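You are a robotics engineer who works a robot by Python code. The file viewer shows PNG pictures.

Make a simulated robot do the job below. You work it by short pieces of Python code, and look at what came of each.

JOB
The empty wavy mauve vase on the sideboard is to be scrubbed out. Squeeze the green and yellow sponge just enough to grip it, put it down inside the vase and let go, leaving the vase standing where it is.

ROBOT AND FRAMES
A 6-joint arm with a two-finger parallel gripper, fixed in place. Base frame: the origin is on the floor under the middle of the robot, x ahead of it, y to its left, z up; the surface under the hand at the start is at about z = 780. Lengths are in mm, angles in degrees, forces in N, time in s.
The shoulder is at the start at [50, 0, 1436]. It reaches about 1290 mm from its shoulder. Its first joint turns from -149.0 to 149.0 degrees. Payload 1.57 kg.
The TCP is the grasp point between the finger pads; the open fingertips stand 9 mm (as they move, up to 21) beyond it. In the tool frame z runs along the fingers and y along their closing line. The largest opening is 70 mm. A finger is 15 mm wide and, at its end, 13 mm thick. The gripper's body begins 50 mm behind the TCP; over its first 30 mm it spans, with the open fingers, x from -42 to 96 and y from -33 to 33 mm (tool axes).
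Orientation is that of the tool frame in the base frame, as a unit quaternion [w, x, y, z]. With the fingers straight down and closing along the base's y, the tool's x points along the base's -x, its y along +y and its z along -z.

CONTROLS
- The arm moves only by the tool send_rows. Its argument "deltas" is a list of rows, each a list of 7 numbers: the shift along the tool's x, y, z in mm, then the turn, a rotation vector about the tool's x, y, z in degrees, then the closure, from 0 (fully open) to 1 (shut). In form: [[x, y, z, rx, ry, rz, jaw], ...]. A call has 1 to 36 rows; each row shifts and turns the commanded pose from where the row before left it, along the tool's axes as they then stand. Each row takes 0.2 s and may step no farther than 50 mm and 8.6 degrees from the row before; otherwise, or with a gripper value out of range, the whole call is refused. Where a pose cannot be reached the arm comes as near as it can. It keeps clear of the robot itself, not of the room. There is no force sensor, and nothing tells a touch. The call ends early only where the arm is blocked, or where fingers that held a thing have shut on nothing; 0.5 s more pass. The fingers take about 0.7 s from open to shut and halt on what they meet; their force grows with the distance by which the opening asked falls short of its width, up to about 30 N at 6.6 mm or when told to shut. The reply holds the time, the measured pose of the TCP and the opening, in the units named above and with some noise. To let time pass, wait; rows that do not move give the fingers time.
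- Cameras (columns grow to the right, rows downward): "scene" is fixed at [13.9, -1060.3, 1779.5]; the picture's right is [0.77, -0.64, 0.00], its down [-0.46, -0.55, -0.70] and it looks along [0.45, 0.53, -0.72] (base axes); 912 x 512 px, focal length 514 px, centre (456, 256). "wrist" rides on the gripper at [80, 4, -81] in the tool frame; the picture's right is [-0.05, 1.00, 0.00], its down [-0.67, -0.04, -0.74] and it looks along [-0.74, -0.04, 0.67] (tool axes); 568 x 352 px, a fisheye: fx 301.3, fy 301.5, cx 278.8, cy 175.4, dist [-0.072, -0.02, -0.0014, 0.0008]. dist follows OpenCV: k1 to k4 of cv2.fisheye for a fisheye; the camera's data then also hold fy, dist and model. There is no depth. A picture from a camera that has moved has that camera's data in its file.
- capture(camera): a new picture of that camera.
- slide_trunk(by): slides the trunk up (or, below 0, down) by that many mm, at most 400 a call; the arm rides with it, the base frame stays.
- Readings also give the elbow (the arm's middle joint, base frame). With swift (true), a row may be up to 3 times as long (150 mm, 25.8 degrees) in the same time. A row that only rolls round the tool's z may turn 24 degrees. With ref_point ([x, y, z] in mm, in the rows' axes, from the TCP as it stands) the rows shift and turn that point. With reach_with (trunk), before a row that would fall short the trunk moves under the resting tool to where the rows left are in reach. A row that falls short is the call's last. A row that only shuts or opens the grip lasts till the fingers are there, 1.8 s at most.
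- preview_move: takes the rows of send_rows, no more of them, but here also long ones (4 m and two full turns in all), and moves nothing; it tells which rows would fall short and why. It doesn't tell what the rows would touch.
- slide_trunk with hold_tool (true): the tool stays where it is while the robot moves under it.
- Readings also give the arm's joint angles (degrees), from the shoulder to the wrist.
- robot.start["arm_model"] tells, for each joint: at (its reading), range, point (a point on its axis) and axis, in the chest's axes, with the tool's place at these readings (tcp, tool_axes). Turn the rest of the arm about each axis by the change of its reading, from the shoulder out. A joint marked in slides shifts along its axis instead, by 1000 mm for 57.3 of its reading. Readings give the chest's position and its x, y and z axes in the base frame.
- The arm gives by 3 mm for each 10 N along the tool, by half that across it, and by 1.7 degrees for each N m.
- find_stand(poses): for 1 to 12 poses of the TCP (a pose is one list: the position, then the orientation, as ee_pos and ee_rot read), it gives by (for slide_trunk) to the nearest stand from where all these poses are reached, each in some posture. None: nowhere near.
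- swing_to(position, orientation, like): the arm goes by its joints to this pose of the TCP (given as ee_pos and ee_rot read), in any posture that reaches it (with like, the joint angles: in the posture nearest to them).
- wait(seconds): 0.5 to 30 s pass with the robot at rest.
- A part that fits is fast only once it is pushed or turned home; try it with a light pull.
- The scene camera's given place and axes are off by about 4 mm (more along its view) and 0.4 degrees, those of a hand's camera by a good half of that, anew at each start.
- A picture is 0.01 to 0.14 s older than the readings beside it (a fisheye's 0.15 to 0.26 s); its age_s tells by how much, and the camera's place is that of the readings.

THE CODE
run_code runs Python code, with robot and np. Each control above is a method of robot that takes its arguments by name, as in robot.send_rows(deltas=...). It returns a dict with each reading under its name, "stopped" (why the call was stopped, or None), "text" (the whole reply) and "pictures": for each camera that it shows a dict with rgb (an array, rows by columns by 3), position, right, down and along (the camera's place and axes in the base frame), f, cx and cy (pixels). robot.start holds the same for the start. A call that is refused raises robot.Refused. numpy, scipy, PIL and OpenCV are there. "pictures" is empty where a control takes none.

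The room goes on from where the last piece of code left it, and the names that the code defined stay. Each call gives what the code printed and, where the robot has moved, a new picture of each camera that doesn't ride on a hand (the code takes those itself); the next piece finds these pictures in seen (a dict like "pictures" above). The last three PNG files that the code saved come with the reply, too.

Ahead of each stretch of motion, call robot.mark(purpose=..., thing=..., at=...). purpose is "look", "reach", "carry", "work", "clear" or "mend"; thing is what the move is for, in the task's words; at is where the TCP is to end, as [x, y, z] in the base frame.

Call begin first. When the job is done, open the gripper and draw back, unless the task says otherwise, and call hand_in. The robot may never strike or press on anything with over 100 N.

Request:
begin()

```text
The code runs in /workdir/runs/start0.
time_s: 0.0
ee_pos: [595.0, -4.3, 1250.6]
ee_rot: [0.0, 0.0, 1.0, -0.001]
width: 69.7
joint angles: [0.5, 0.0, 1.9, 1.9, 0.0, -90.0, -0.5]
elbow: [492.9, -4.6, 1437.3]
trunk travel left (down, up): [-931.0, 39.0]
chest position: [0.0, -0.2, 1435.1]
chest axes: [[1.0, 0.0, 0.0001], [0.0, 1.0, 0.0], [-0.0001, 0.0, 1.0]]
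at 0 s; pictures: scene
```

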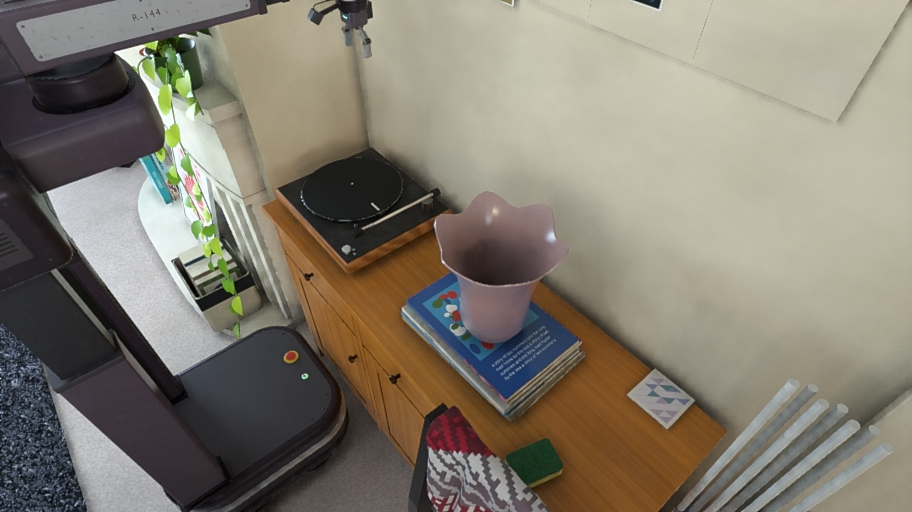

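```python
from PIL import Image
import cv2
print({k:v for k,v in robot.start.items() if k not in ('pictures','text')})
s=robot.capture(camera='scene'); w=robot.capture(camera='wrist')
S=s['pictures']['scene']; W=w['pictures']['wrist']
print({k:v for k,v in S.items() if k!='rgb'}); print({k:v for k,v in W.items() if k!='rgb'})
Image.fromarray(S['rgb']).resize((1824,1024),Image.LANCZOS).save('s.png')
Image.fromarray(S['rgb']).crop((380,160,720,512)).resize((1360,1408),Image.LANCZOS).save('sc.png')
Image.fromarray(W['rgb']).resize((1136,704),Image.LANCZOS).save('w.png')
```

```text
{'stopped': None, 'time_s': 0.0, 'ee_pos': [595.0, -4.3, 1250.6], 'ee_rot': [0.0, 0.0, 1.0, -0.001], 'width': 69.7, 'joint angles': [0.5, 0.0, 1.9, 1.9, 0.0, -90.0, -0.5], 'elbow': [492.9, -4.6, 1437.3], 'trunk travel left (down, up)': [-931.0, 39.0], 'chest position': [0.0, -0.2, 1435.1], 'chest axes': [[1.0, 0.0, 0.0001], [0.0, 1.0, 0.0], [-0.0001, 0.0, 1.0]], 'arm_model': {'at': [0.49, 0.01, 1.87, 1.87, 0.0, -90.0, -0.5], 'range': [[-147.0, 147.0], [0.0, 0.0], [0.0, 18.0], [0.0, 18.0], [-164.0, 164.0], [-115.0, 115.0], [-172.0, 172.0]], 'point': [[50.1, 0.0, -109.9], [50.1, 0.0, 0.1], [442.7, -3.4, 0.1], [495.3, -3.8, 0.1], [495.3, -3.8, 0.1], [595.3, -4.7, 0.1], [595.3, -4.7, -64.9]], 'axis': [[-0.0001, 0.0, -1.0], [0.0, 0.0, 0.0], [1.0, -0.0086, -0.0001], [1.0, -0.0086, -0.0001], [1.0, -0.0086, -0.0001], [-0.0086, -1.0, 0.0001], [-0.0001, -0.0001, -1.0]], 'slides': [False, False, True, True, False, False, False], 'tcp': [595.2, -4.7, -186.0], 'tool_axes': [[-1.0, -0.0001, 0.0001], [-0.0001, 1.0, -0.0001], [-0.0001, -0.0001, -1.0]]}}
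{'position': array([   13.9, -1060.3,  1779.5]), 'right': array([ 0.7666, -0.6421,  0.    ]), 'down': array([-0.461 , -0.5504, -0.6961]), 'along': array([ 0.447 ,  0.5336, -0.7179]), 'f': 513.9, 'cx': 456.0, 'cy': 256.0, 'age_s': 0.063}
{'position': array([5.1430e+02, 3.0000e-01, 1.3305e+03]), 'right': array([5.560e-02, 9.985e-01, 8.000e-04]), 'down': array([ 0.6667, -0.0377,  0.7445]), 'along': array([ 0.7433, -0.0409, -0.6677]), 'f': 301.3, 'cx': 278.8, 'cy': 175.4, 'fy': 301.5, 'dist': array([-0.072 , -0.02  , -0.0014,  0.0008]), 'model': 'fisheye', 'age_s': 0.202}
at 0 s; pictures: s.png, sc.png, w.png
```

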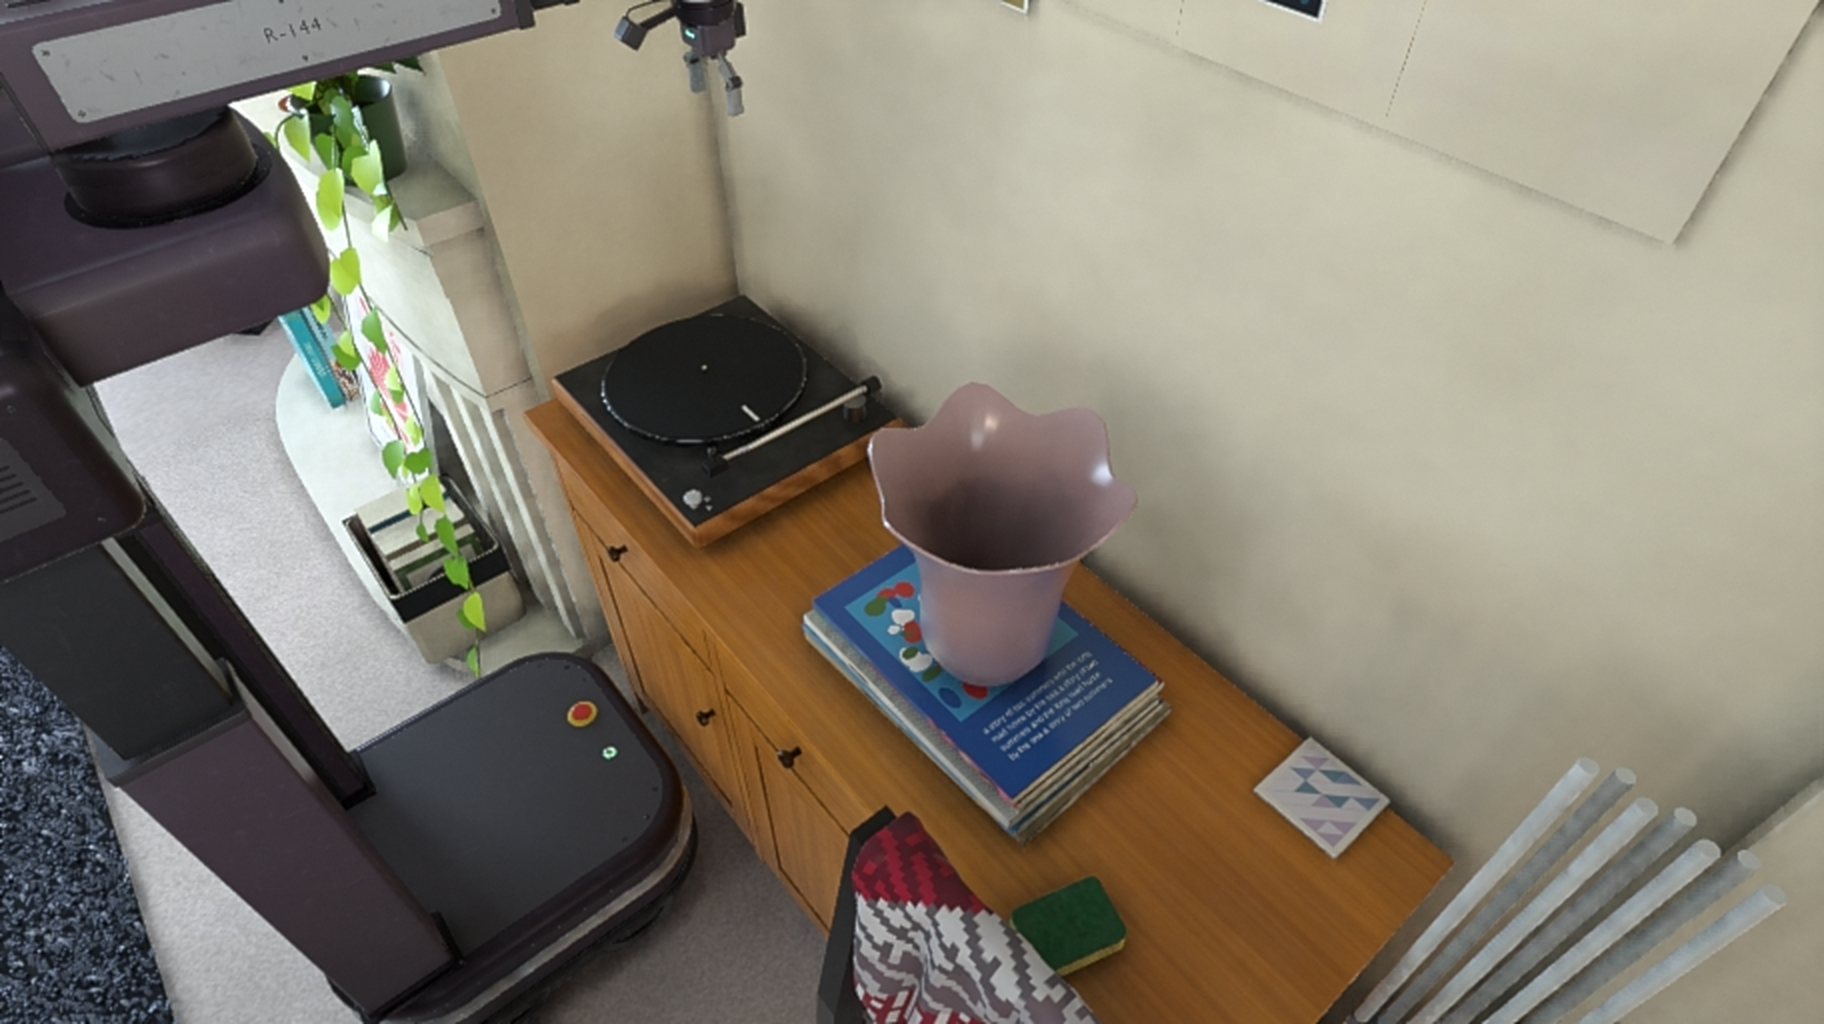

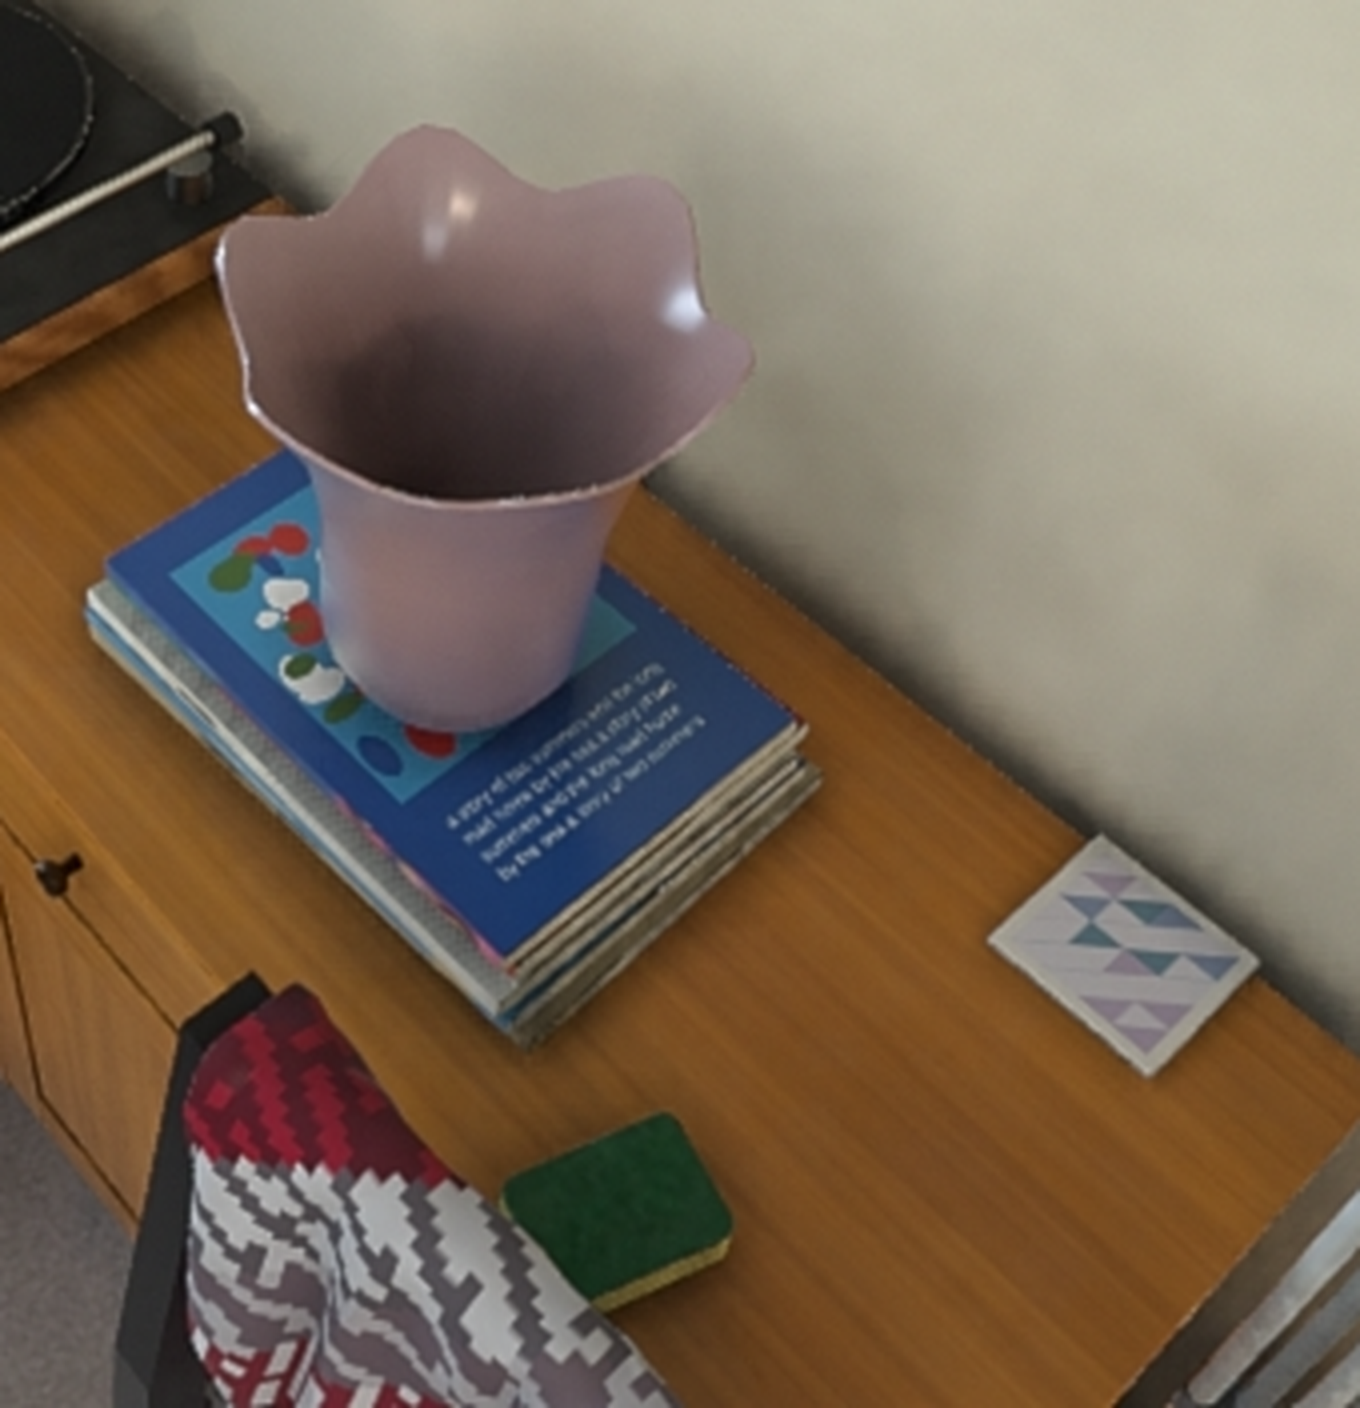

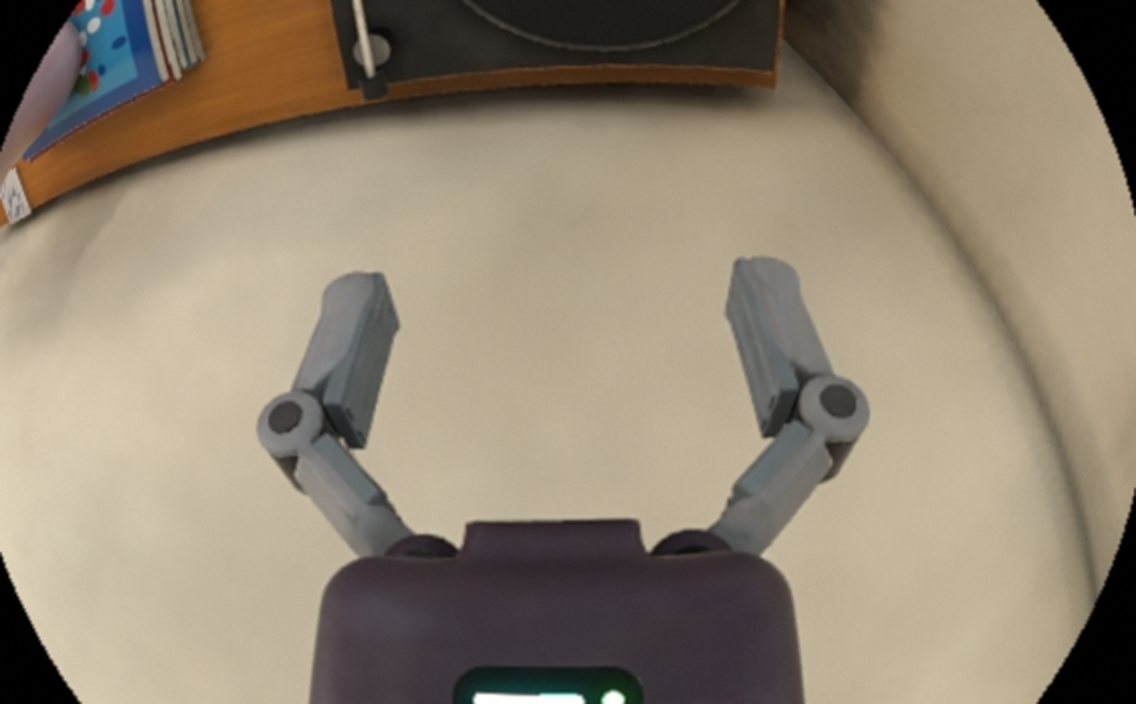

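```python
from scipy.spatial.transform import Rotation as Rot
def ray(C,u,v):
    if C.get('model')=='fisheye':
        K=np.array([[C['f'],0,C['cx']],[0,C['fy'],C['cy']],[0,0,1.]])
        xd=(u-C['cx'])/C['f']; yd=(v-C['cy'])/C['fy']; rd=np.hypot(xd,yd); k=C['dist']
        th=np.linspace(0,1.5,6000); tt=th*(1+k[0]*th**2+k[1]*th**4+k[2]*th**6+k[3]*th**8)
        t=np.interp(rd,tt,th)
        d=np.array([np.sin(t)*xd/max(rd,1e-9),np.sin(t)*yd/max(rd,1e-9),np.cos(t)])
    else:
        d=np.array([(u-C['cx'])/C['f'],(v-C['cy'])/C['f'],1.])
    r=d[0]*np.array(C['right'])+d[1]*np.array(C['down'])+d[2]*np.array(C['along'])
    return np.array(C['position'],float), r/np.linalg.norm(r)
def onz(C,u,v,z):
    o,r=ray(C,u,v); return o+r*(z-o[2])/r[2]
def proj(C,P):
    P=np.atleast_2d(P).astype(float)-C['position']
    x=P@C['right'];y=P@C['down'];z=P@C['along']
    if C.get('model')=='fisheye':
        r=np.hypot(x,y); th=np.arctan2(r,z);k=C['dist']
        tt=th*(1+k[0]*th**2+k[1]*th**4+k[2]*th**6+k[3]*th**8)
        return np.c_[C['cx']+C['f']*tt*x/r,C['cy']+C['fy']*tt*y/r]
    return np.c_[C['cx']+C['f']*x/z,C['cy']+C['f']*y/z]
def tri(*obs):
    A=np.zeros((3,3));b=np.zeros(3);rs=[ray(*o) for o in obs]
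    for o,r in rs:
        M=np.eye(3)-np.outer(r,r);A+=M;b+=M@o
    p=np.linalg.solve(A,b)
    return p.round(1),[round(float(np.linalg.norm(np.cross(p-o,r))),1) for o,r in rs]
np.set_printoptions(suppress=True,precision=1)
print('arm weight',tri((S,436,192),(W,187,44)))
print('tt far corner',tri((S,371,148),(W,388,35)))
print('book top far-right corner',tri((S,580,341),(W,12.5,79.5)))
print('coaster',tri((S,655,369),(W,16,105)))
for z in (730,750,780):
    print(z,[onz(S,u,v,z) for u,v in [(262,207),(725,431),(660,511),(424,415)]])
for z in (760,780,810):
    print(z,[onz(S,380+u/4,160+v/4,z) for u,v in [(495,1180),(675,1105),(742,1232),(590,1302)]])
Image.fromarray(W['rgb']).crop((0,0,200,130)).resize((1200,780),Image.LANCZOS).save('w.png')
```

```text
arm weight (array([ 690. , -162.6,  875.4]), [3.1, 3.1])
tt far corner (array([700.3, 186.6, 836.2]), [1.8, 1.8])
book top far-right corner (array([ 634.6, -735.8,  840. ]), [5.1, 5.1])
coaster (array([ 747.5, -871.2,  776.2]), [5.3, 5.3])
730 [array([338.6, 274.2, 730. ]), array([  773.6, -1049.2,   730. ]), array([  529.7, -1054.8,   730. ]), array([ 302.5, -606.8,  730. ])]
750 [array([332.4, 248.8, 750. ]), array([  759.2, -1049.4,   750. ]), array([  519.8, -1054.9,   750. ]), array([ 297. , -615.4,  750. ])]
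780 [array([323.1, 210.7, 780. ]), array([  737.4, -1049.8,   780. ]), array([  505.1, -1055. ,   780. ]), array([ 288.7, -628.4,  780. ])]
760 [array([ 364.6, -791. ,  760. ]), array([ 462.9, -822.2,  760. ]), array([ 440.1, -888.1,  760. ]), array([ 358.5, -863.6,  760. ])]
780 [array([ 357.8, -796.3,  780. ]), array([ 454.1, -826.9,  780. ]), array([ 431.7, -891.5,  780. ]), array([ 351.8, -867.5,  780. ])]
810 [array([ 347.4, -804.2,  810. ]), array([ 440.8, -833.9,  810. ]), array([ 419.2, -896.6,  810. ]), array([ 341.6, -873.3,  810. ])]
at 0 s; pictures: w.png
```

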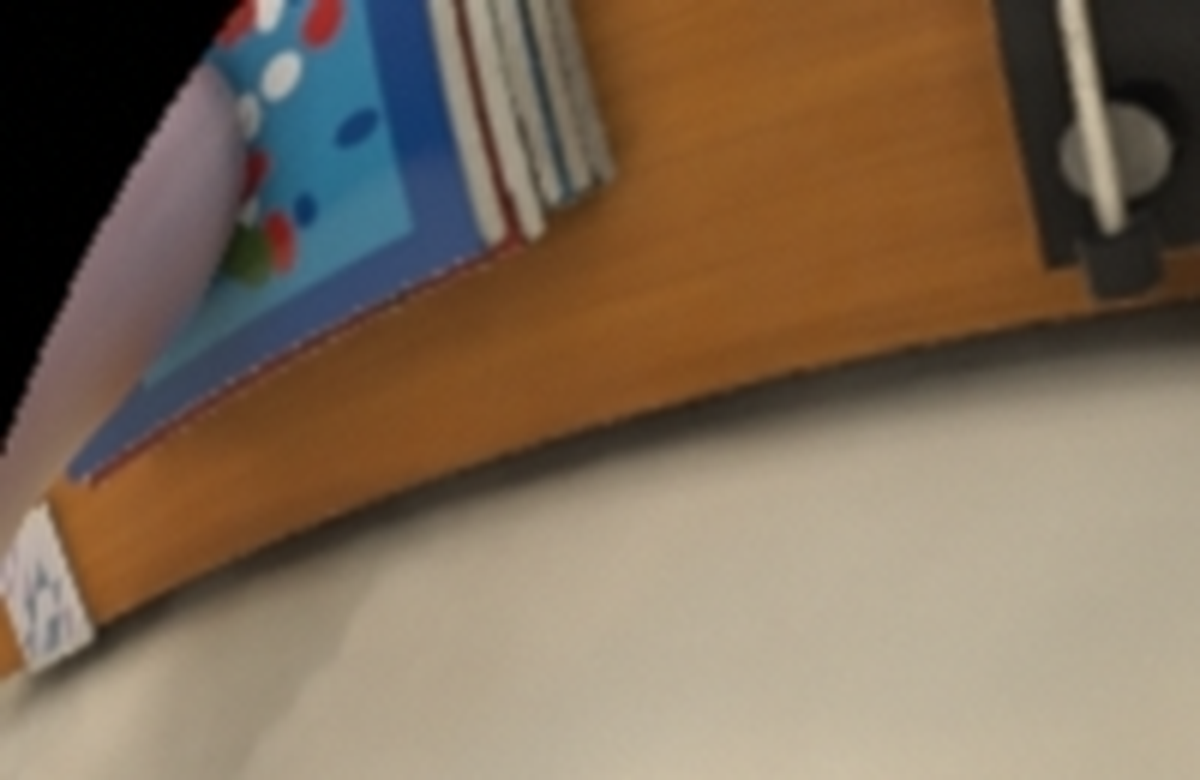

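```python
print('book corners',[onz(S,380+u/4,160+v/4,838) for u,v in [(105,562),(505,958),(795,715)]], onz(W,485/6,240/6,838),onz(W,70/6,472/6,838))
print('pic corner',tri((S,380+637/4,160+628/4),(W,143/6,387/6)))
L=[(305,455),(318,510),(322,560),(322,620),(335,665),(365,700),(410,722),(460,732),(510,724),(550,698),(575,665),(590,610),(603,560),(620,515),(640,480)]
for u,v in L:
    o,r=ray(S,380+u/4-.5,160+v/4-.5); print(u,v,round(np.degrees(np.arctan2(r[1],r[0])),2),round(np.degrees(np.arcsin(r[2])),2), onz(S,380+u/4-.5,160+v/4-.5,838))
print(robot.preview_move(deltas=[[100,-500,0,0,0,0,0],[100,-350,100,0,0,0,0],[0,0,350,0,0,0,0]])['text'])
Image.fromarray(S['rgb']).crop((270,0,420,80)).resize((1500,800),Image.LANCZOS).save('h.png')
Image.fromarray(S['rgb']).crop((490,425,580,500)).resize((1080,900),Image.BICUBIC).save('sp.png')
```

```text
book corners [array([ 416.6, -397.2,  838. ]), array([ 419.7, -733. ,  838. ]), array([ 644.5, -729.5,  838. ])] [ 627.7 -409.5  838. ] [ 625.7 -737.6  838. ]
pic corner (array([ 611.2, -636.3,  847.7]), [3.3, 3.3])
305 455 50.09 -47.81 [ 561.5 -405.6  838. ]
318 510 49.53 -49.33 [ 538.8 -445.   838. ]
322 560 49.34 -50.72 [ 515.6 -476.1  838. ]
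322 620 49.32 -52.38 [ 486.9 -510.   838. ]
335 665 48.7 -53.61 [ 472. -539.  838.]
365 700 47.24 -54.54 [ 469.2 -567.9  838. ]
410 722 45.05 -55.07 [ 478.5 -594.9  838. ]
460 732 42.63 -55.21 [ 495.1 -617.4  838. ]
510 724 40.3 -54.83 [ 519.8 -631.2  838. ]
550 698 38.62 -53.97 [ 549.  -632.9  838. ]
575 665 37.72 -52.97 [ 575.7 -625.8  838. ]
590 610 37.44 -51.42 [ 610.1 -603.7  838. ]
603 560 37.23 -50.01 [ 642.6 -582.5  838. ]
620 515 36.84 -48.71 [ 675.5 -564.6  838. ]
640 480 36.28 -47.67 [ 705.2 -552.8  838. ]
would fall short: row 2, 3 (row 2: the arm can't take that pose from this posture; short by 373.0 mm and 0.0 degrees; the last pose is in reach with the trunk moved by -450.0 mm; with reach_with the robot looks for a place from which the rows are in reach)
at 0 s; pictures: scene, h.png, sp.png
```

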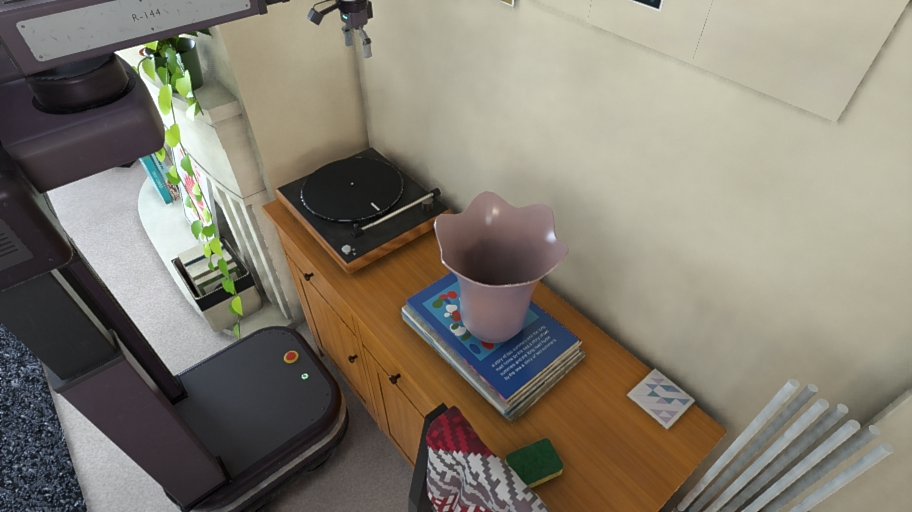

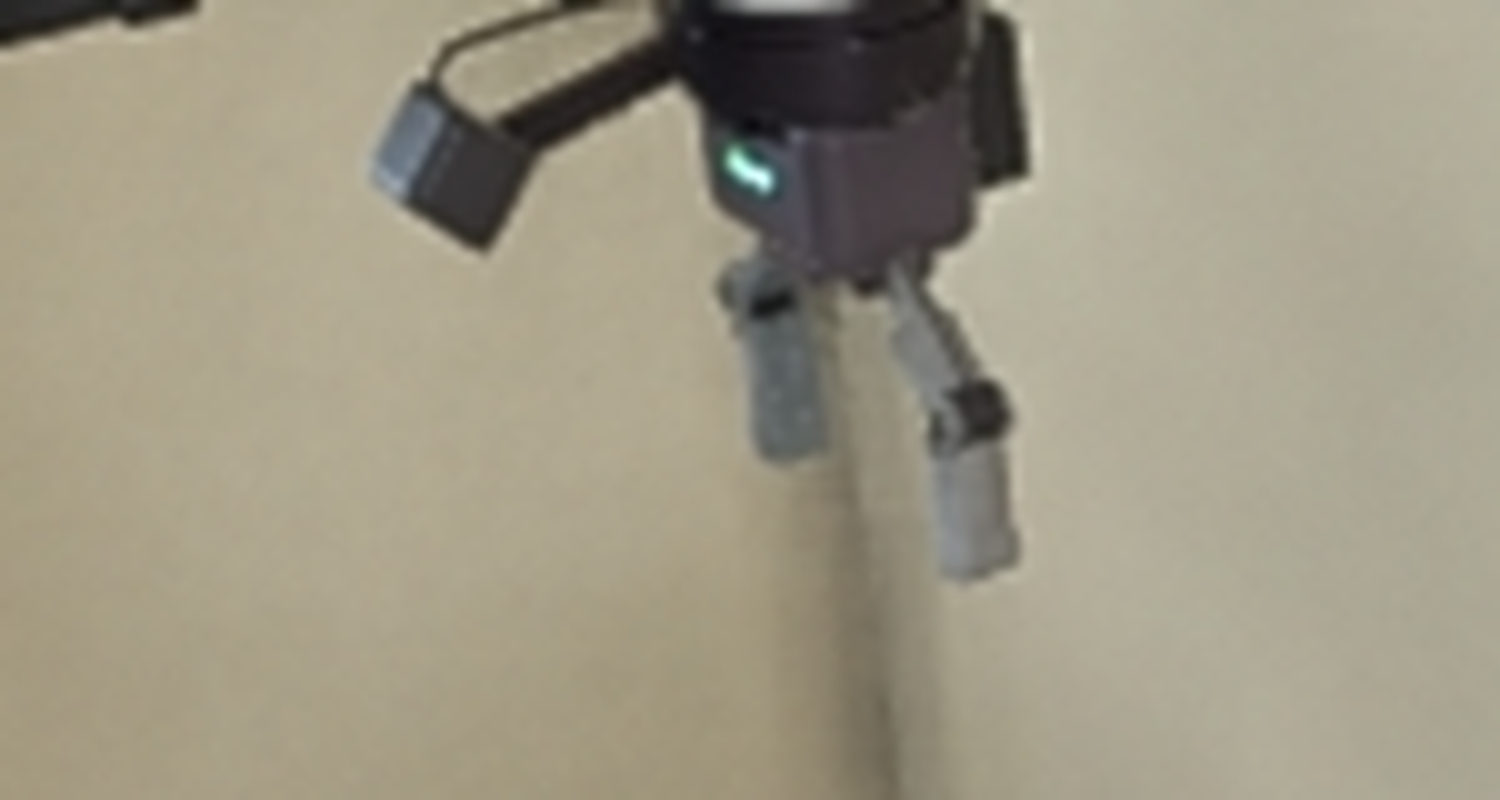

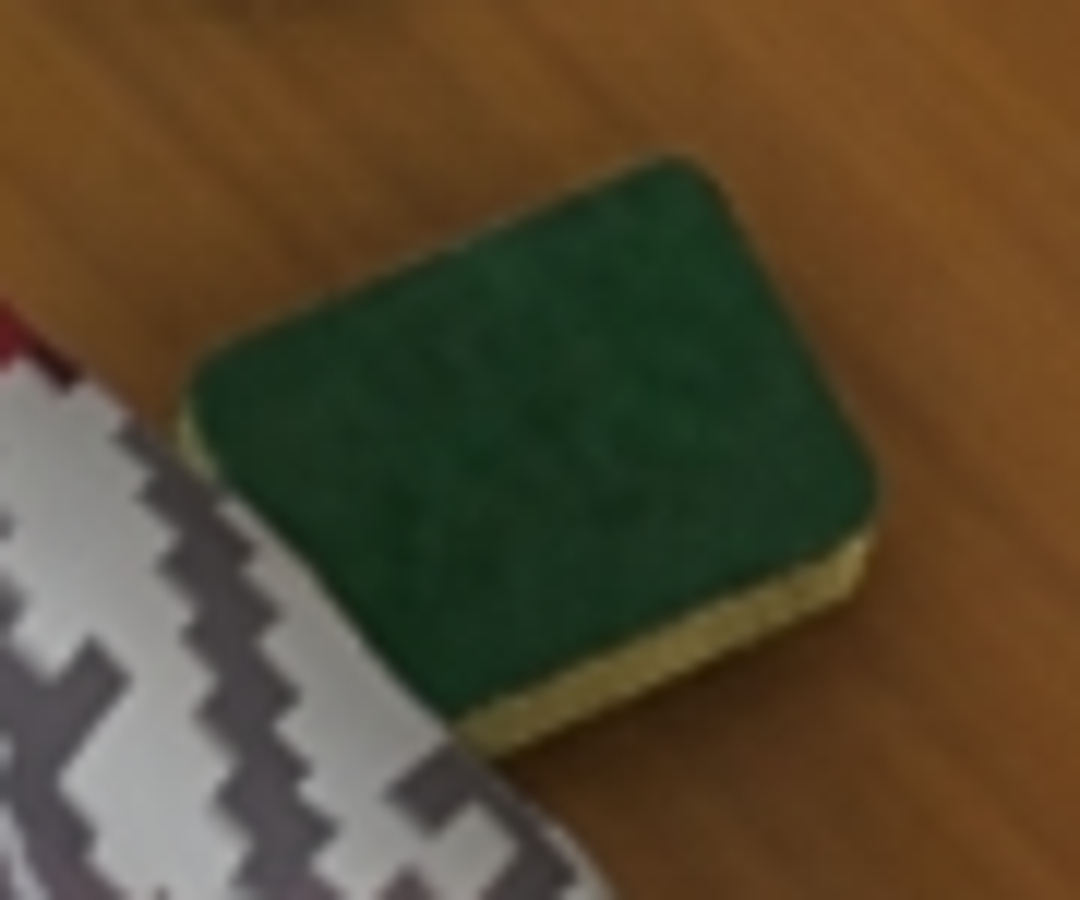

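```python
from scipy.spatial.transform import Slerp
def Rq(q): return Rot.from_quat([q[1],q[2],q[3],q[0]])
def Rdown(yaw,tilt=0):
    a=np.radians(yaw); x=np.array([np.cos(a),np.sin(a),0]); z=np.array([0,0,-1.]); y=np.cross(z,x)
    return Rot.from_matrix(np.c_[x,y,z])*Rot.from_euler('y',tilt,degrees=True)  # tilt>0: fingers point toward the camera side
last=robot.start
def cur(): return np.array(last['ee_pos'],float),Rq(last['ee_rot'])
def rows_from(poses,jaw,p=None,R=None):
    if p is None: p,R=cur()
    rows=[]
    for i,(p1,R1) in enumerate(poses):
        j=jaw[i] if hasattr(jaw,'__len__') else jaw
        rows.append([float(v) for v in [*R.inv().apply(p1-p),*(R.inv()*R1).as_rotvec(degrees=True),j]]); p,R=p1,R1
    return rows
def line(p1,R1,v=40,w=8,p=None,R=None,ease=True):
    if p is None: p,R=cur()
    p1=np.array(p1,float); d=np.linalg.norm(p1-p); a=np.degrees((R.inv()*R1).magnitude())
    need=max(d/v,a/w); n=1
    while True:
        ws=np.array([min(1,(i+1)/2.5,(n-i)/2.5) if ease else 1 for i in range(n)])
        if ws.sum()>=need: break
        n+=1
    ts=np.clip(np.cumsum(ws)/ws.sum(),0,1); sl=Slerp([0,1],Rot.concatenate([R,R1]))
    return [(p+(p1-p)*t,sl(t)) for t in ts]
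def show(r): print({k:r[k] for k in ('stopped','time_s','ee_pos','ee_rot','width','joint angles','chest position')})
def go(poses,jaw,**k):
    global last
    last=robot.send_rows(deltas=rows_from(poses,jaw),**k); show(last); return last
def cap(name,fn=None,sc=2):
    C=robot.capture(camera=name)['pictures'][name]
    if fn: Image.fromarray(C['rgb']).resize((C['rgb'].shape[1]*sc,C['rgb'].shape[0]*sc),Image.LANCZOS).save(fn)
    return C
P=line([520,-330,1250],Rdown(105))
print(len(P),robot.preview_move(deltas=rows_from(P,0))['text'])
robot.mark(purpose='reach',thing='green and yellow sponge',at=[375,-847,797])
go(P,0)
W1=cap('wrist','w1.png',3); S1=cap('scene','s1.png')
```

```text
11 every row is in reach
{'stopped': None, 'time_s': 2.9, 'ee_pos': [519.6, -330.1, 1249.9], 'ee_rot': [-0.003, 0.608, 0.794, 0.002], 'width': 69.7, 'joint angles': [35.2, 0.0, 2.7, 2.7, 0.3, -90.3, 39.8], 'chest position': [-0.1, -0.2, 1435.1]}
at 3 s; pictures: scene, w1.png, s1.png
```

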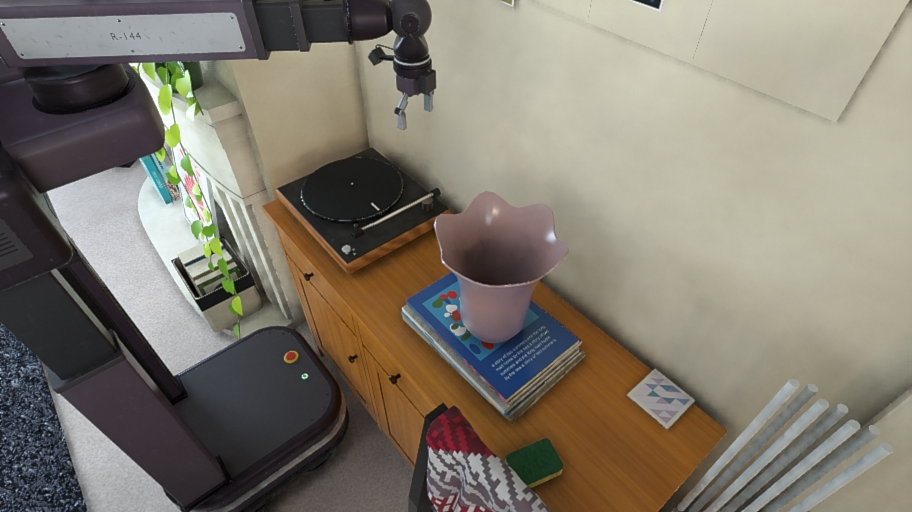

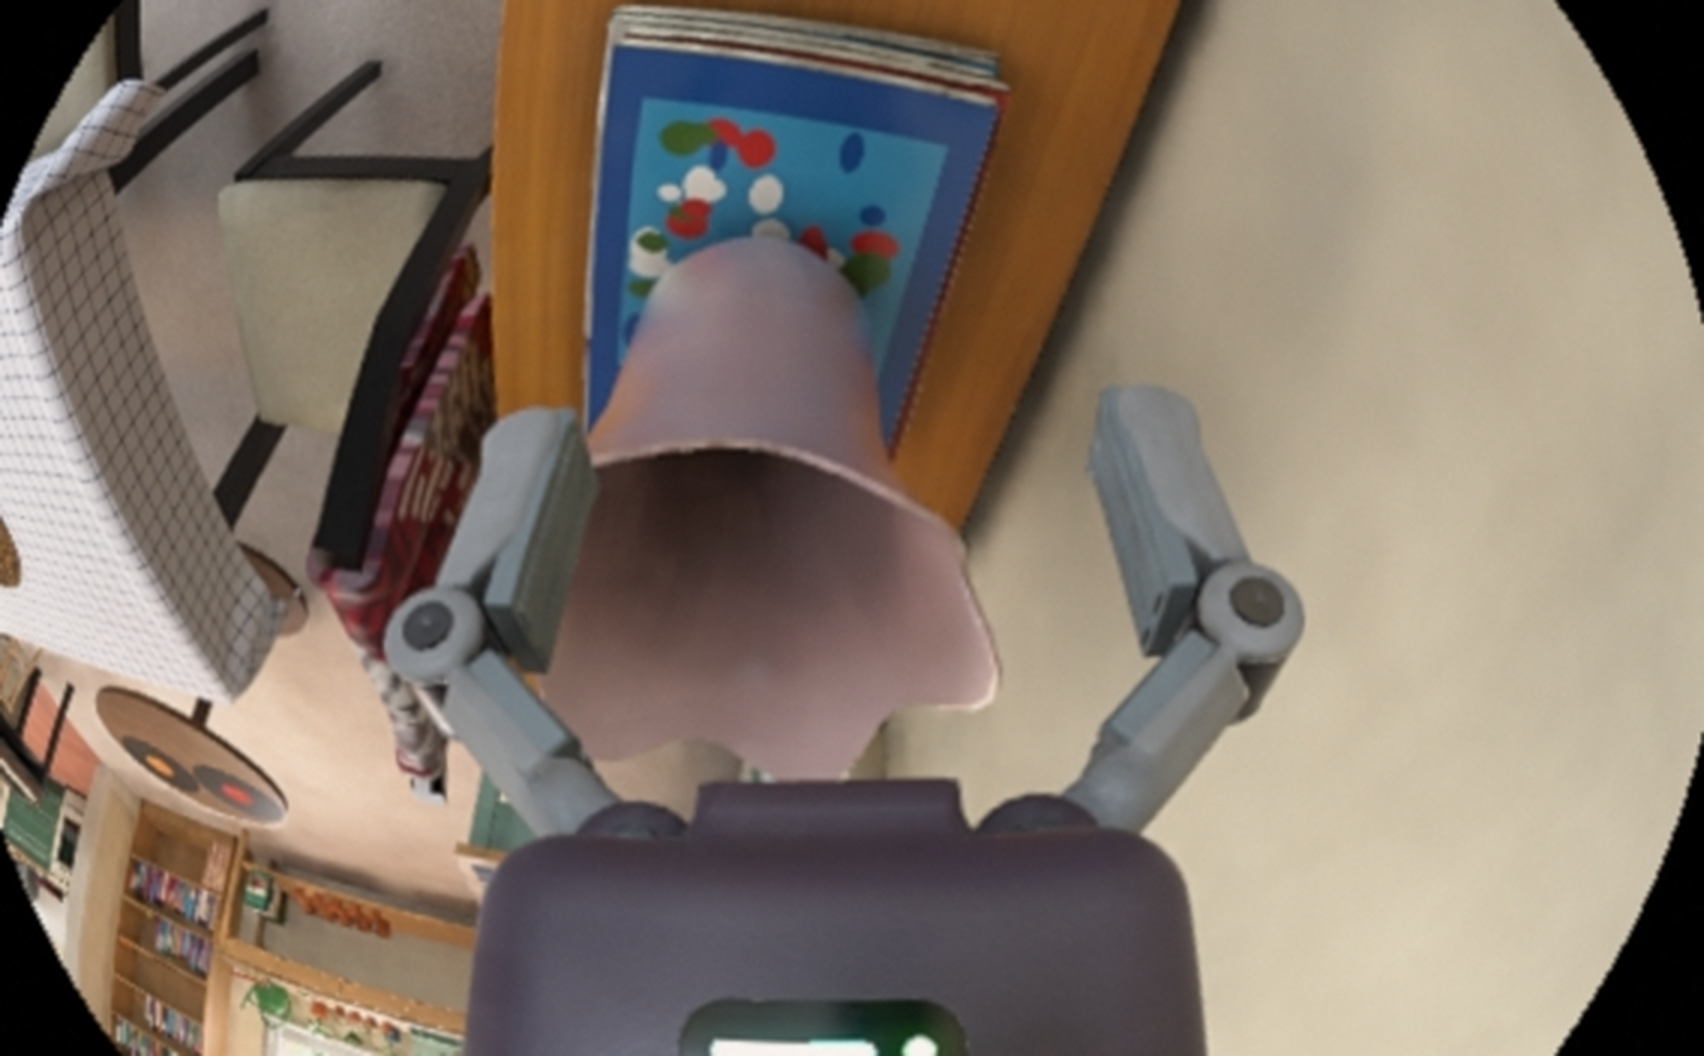

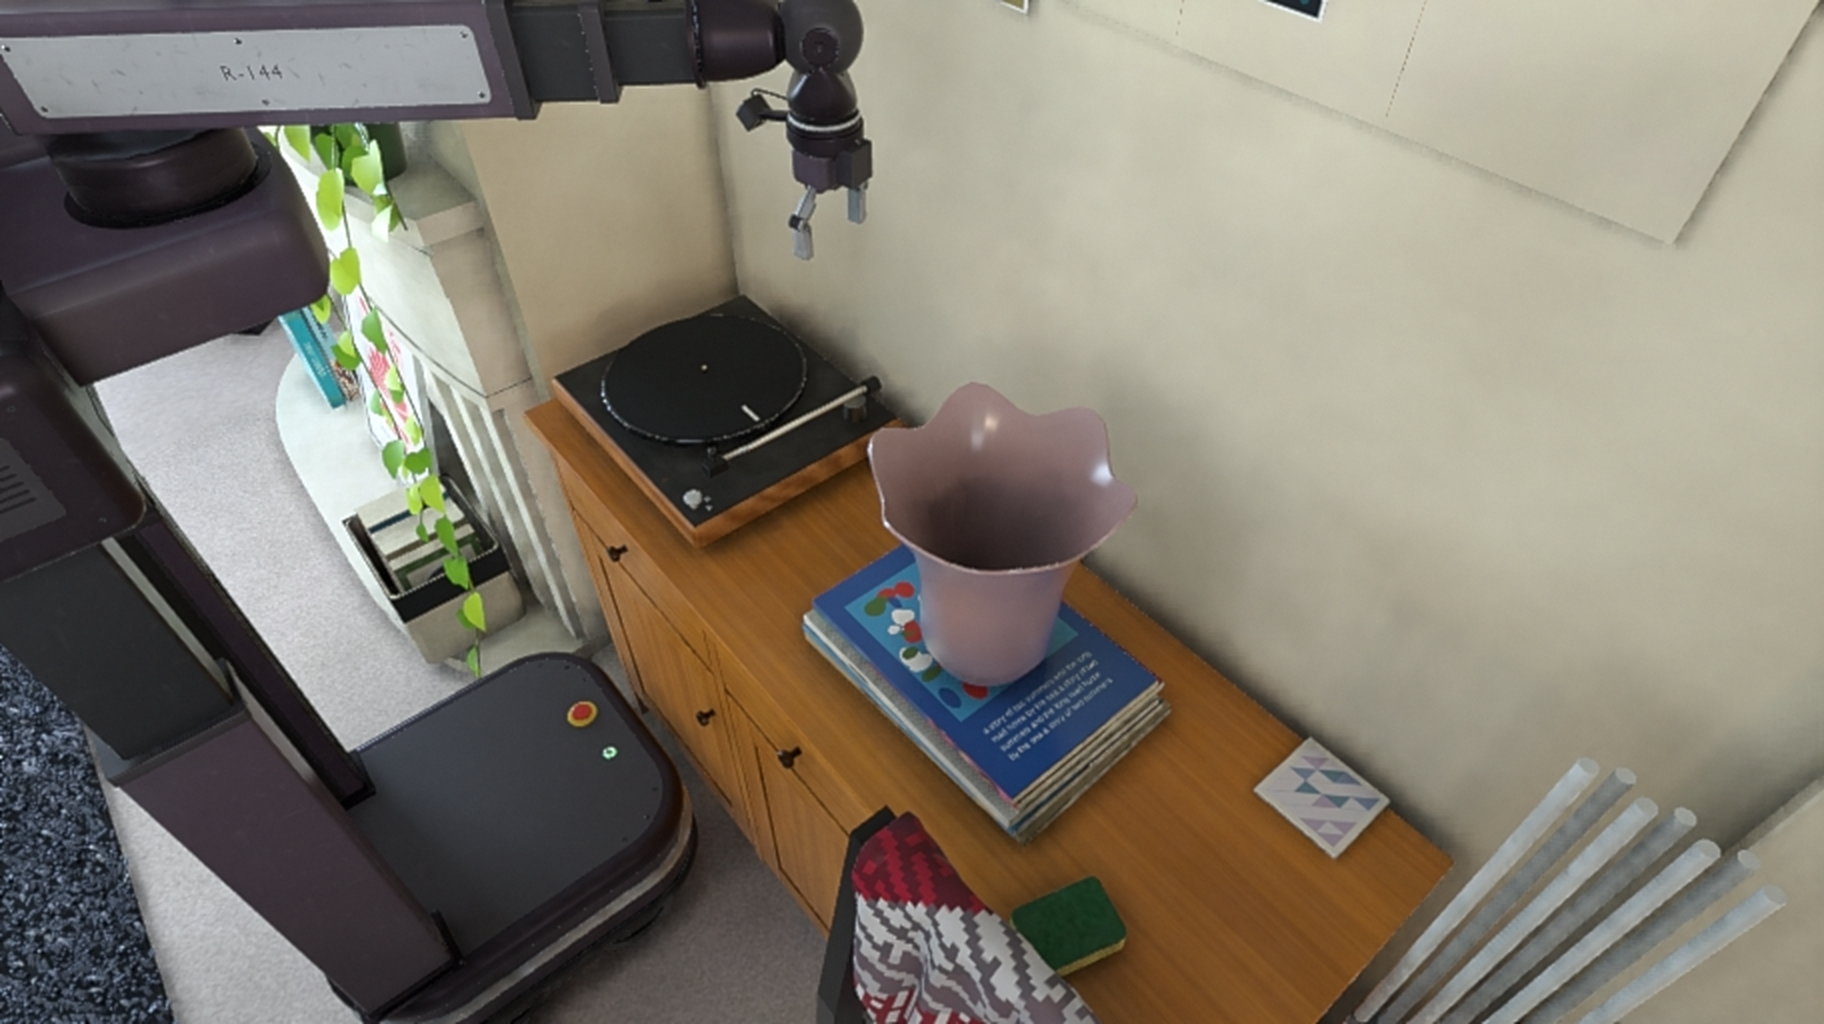

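```python
def sc4(u,v): return (S,380+u/4-.5,160+v/4-.5)
def w3(C,u,v): return (C,u/3-.5,v/3-.5)
print('post a',tri(sc4(180,1028),w3(W1,313,545)))
print('post b',tri(sc4(253,972),w3(W1,360,567)))
print('book corner',tri(sc4(105,562),w3(W1,612,44)))
print('pic corner',tri(sc4(168,575),w3(W1,644,97)))
print('red',tri(sc4(288,540),w3(W1,756,149)))
print('green',tri(sc4(229,575),w3(W1,683,138)))
print('green2',tri(sc4(299,665),w3(W1,652,241)))
print('blue oval',tri((W,356/6-.5,128/6-.5),w3(W1,852,153)))
print('pic corner 2',tri((W,414/6-.5,230/6-.5),w3(W1,948,146)))
print('peak',tri(sc4(672,182),w3(W1,993,700)))
print('peak',tri(sc4(430,125),w3(W1,950,525)))
Image.fromarray(S1['rgb']).crop((340,0,460,140)).resize((1080,1260),Image.LANCZOS).save('h.png')
```

```text
post a (array([ 232.8, -719.2,  982.9]), [1.0, 1.0])
post b (array([ 271.7, -723. ,  990.1]), [3.4, 3.4])
book corner (array([ 409.7, -407.4,  855. ]), [0.4, 0.4])
pic corner (array([ 431.9, -438.8,  855.4]), [0.7, 0.7])
red (array([ 500.5, -462.9,  855.9]), [0.1, 0.1])
green (array([ 457.9, -461.9,  856.5]), [0.3, 0.3])
green2 (array([ 448.1, -535.6,  855.1]), [0.3, 0.3])
blue oval (array([ 555.6, -463.4,  835.7]), [0.6, 0.6])
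pic corner 2 (array([ 609.6, -445.1,  836.7]), [0.2, 0.2])
peak (array([ 647.8, -580.5, 1120.8]), [3.5, 3.5])
peak (array([ 589.8, -469.6, 1120.7]), [1.2, 1.2])
at 3 s; pictures: h.png
```

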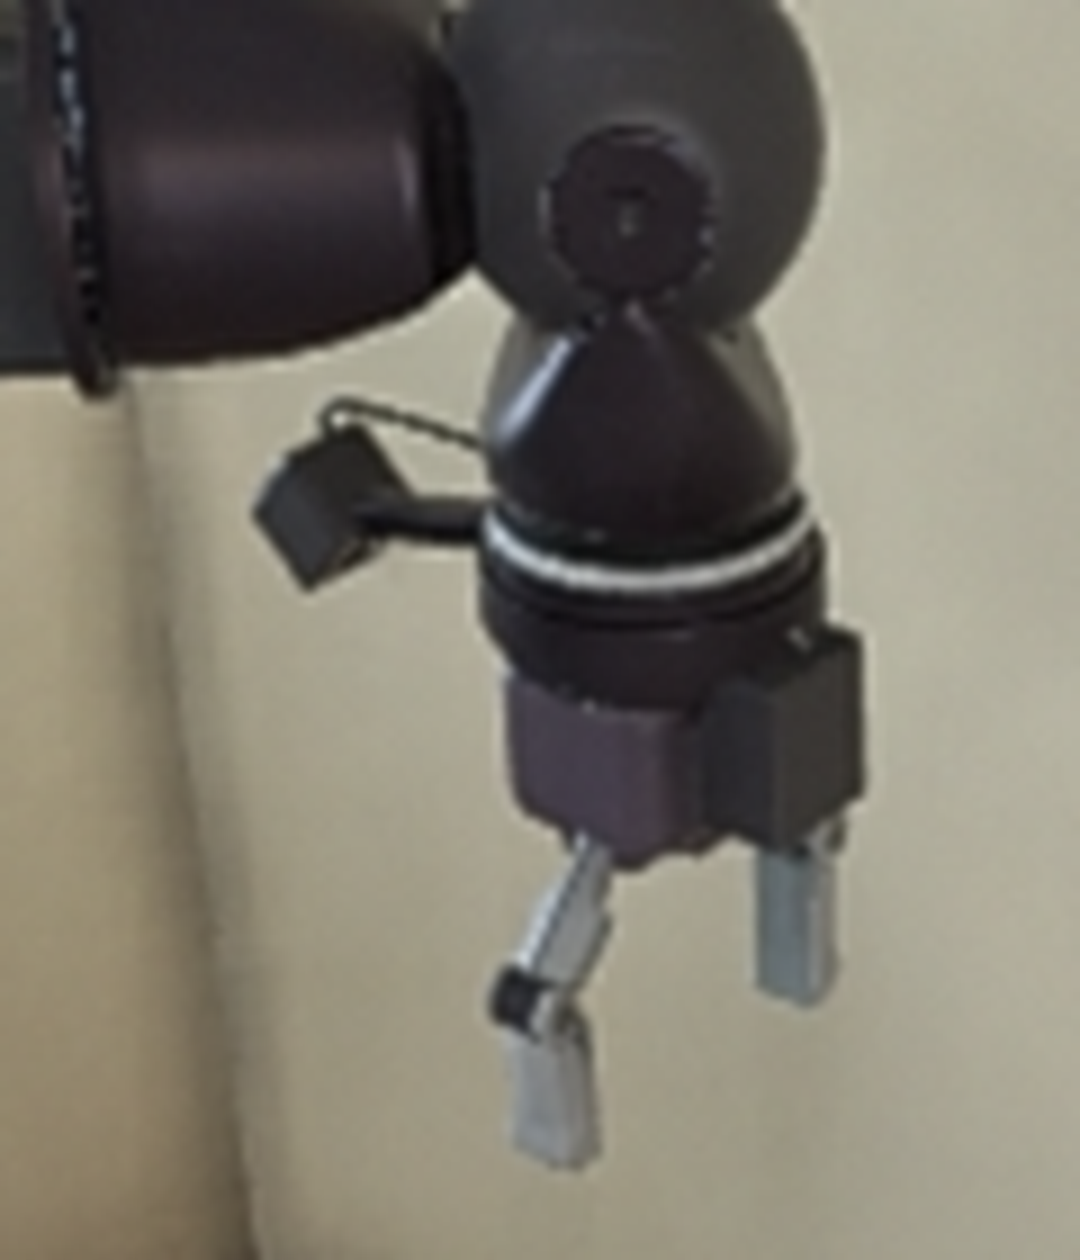

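```python
W1b=cap('wrist'); print({k:v.tolist() for k,v in W1.items() if k in('position','along','right')}); print({k:v.tolist() for k,v in W1b.items() if k in('position','along','right')})
print(cv2.phaseCorrelate(W1['rgb'][0:120,180:360].mean(2),W1b['rgb'][0:120,180:360].mean(2)))
go(line([478,-525,1250],Rdown(115)),0)
W2=cap('wrist'); W2=cap('wrist','w2.png',3); S2=cap('scene','s2.png')
```

```text
{'position': [503.1, -252.7, 1329.9], 'right': [0.9779, 0.2088, -0.0008], 'along': [0.1541, -0.7244, -0.6719]}
{'position': [503.1, -252.7, 1329.9], 'right': [0.9779, 0.2088, -0.0008], 'along': [0.1541, -0.7244, -0.6719]}
((-0.012914355649641607, -0.003802540493815343), 0.9857395771529459)
{'stopped': None, 'time_s': 4.8, 'ee_pos': [478.4, -526.0, 1250.1], 'ee_rot': [0.002, 0.539, 0.842, -0.001], 'width': 69.7, 'joint angles': [50.8, 0.0, 5.7, 5.7, -0.1, -89.8, 14.4], 'chest position': [-0.2, -0.1, 1435.1]}
at 5 s; pictures: scene, w2.png, s2.png
```

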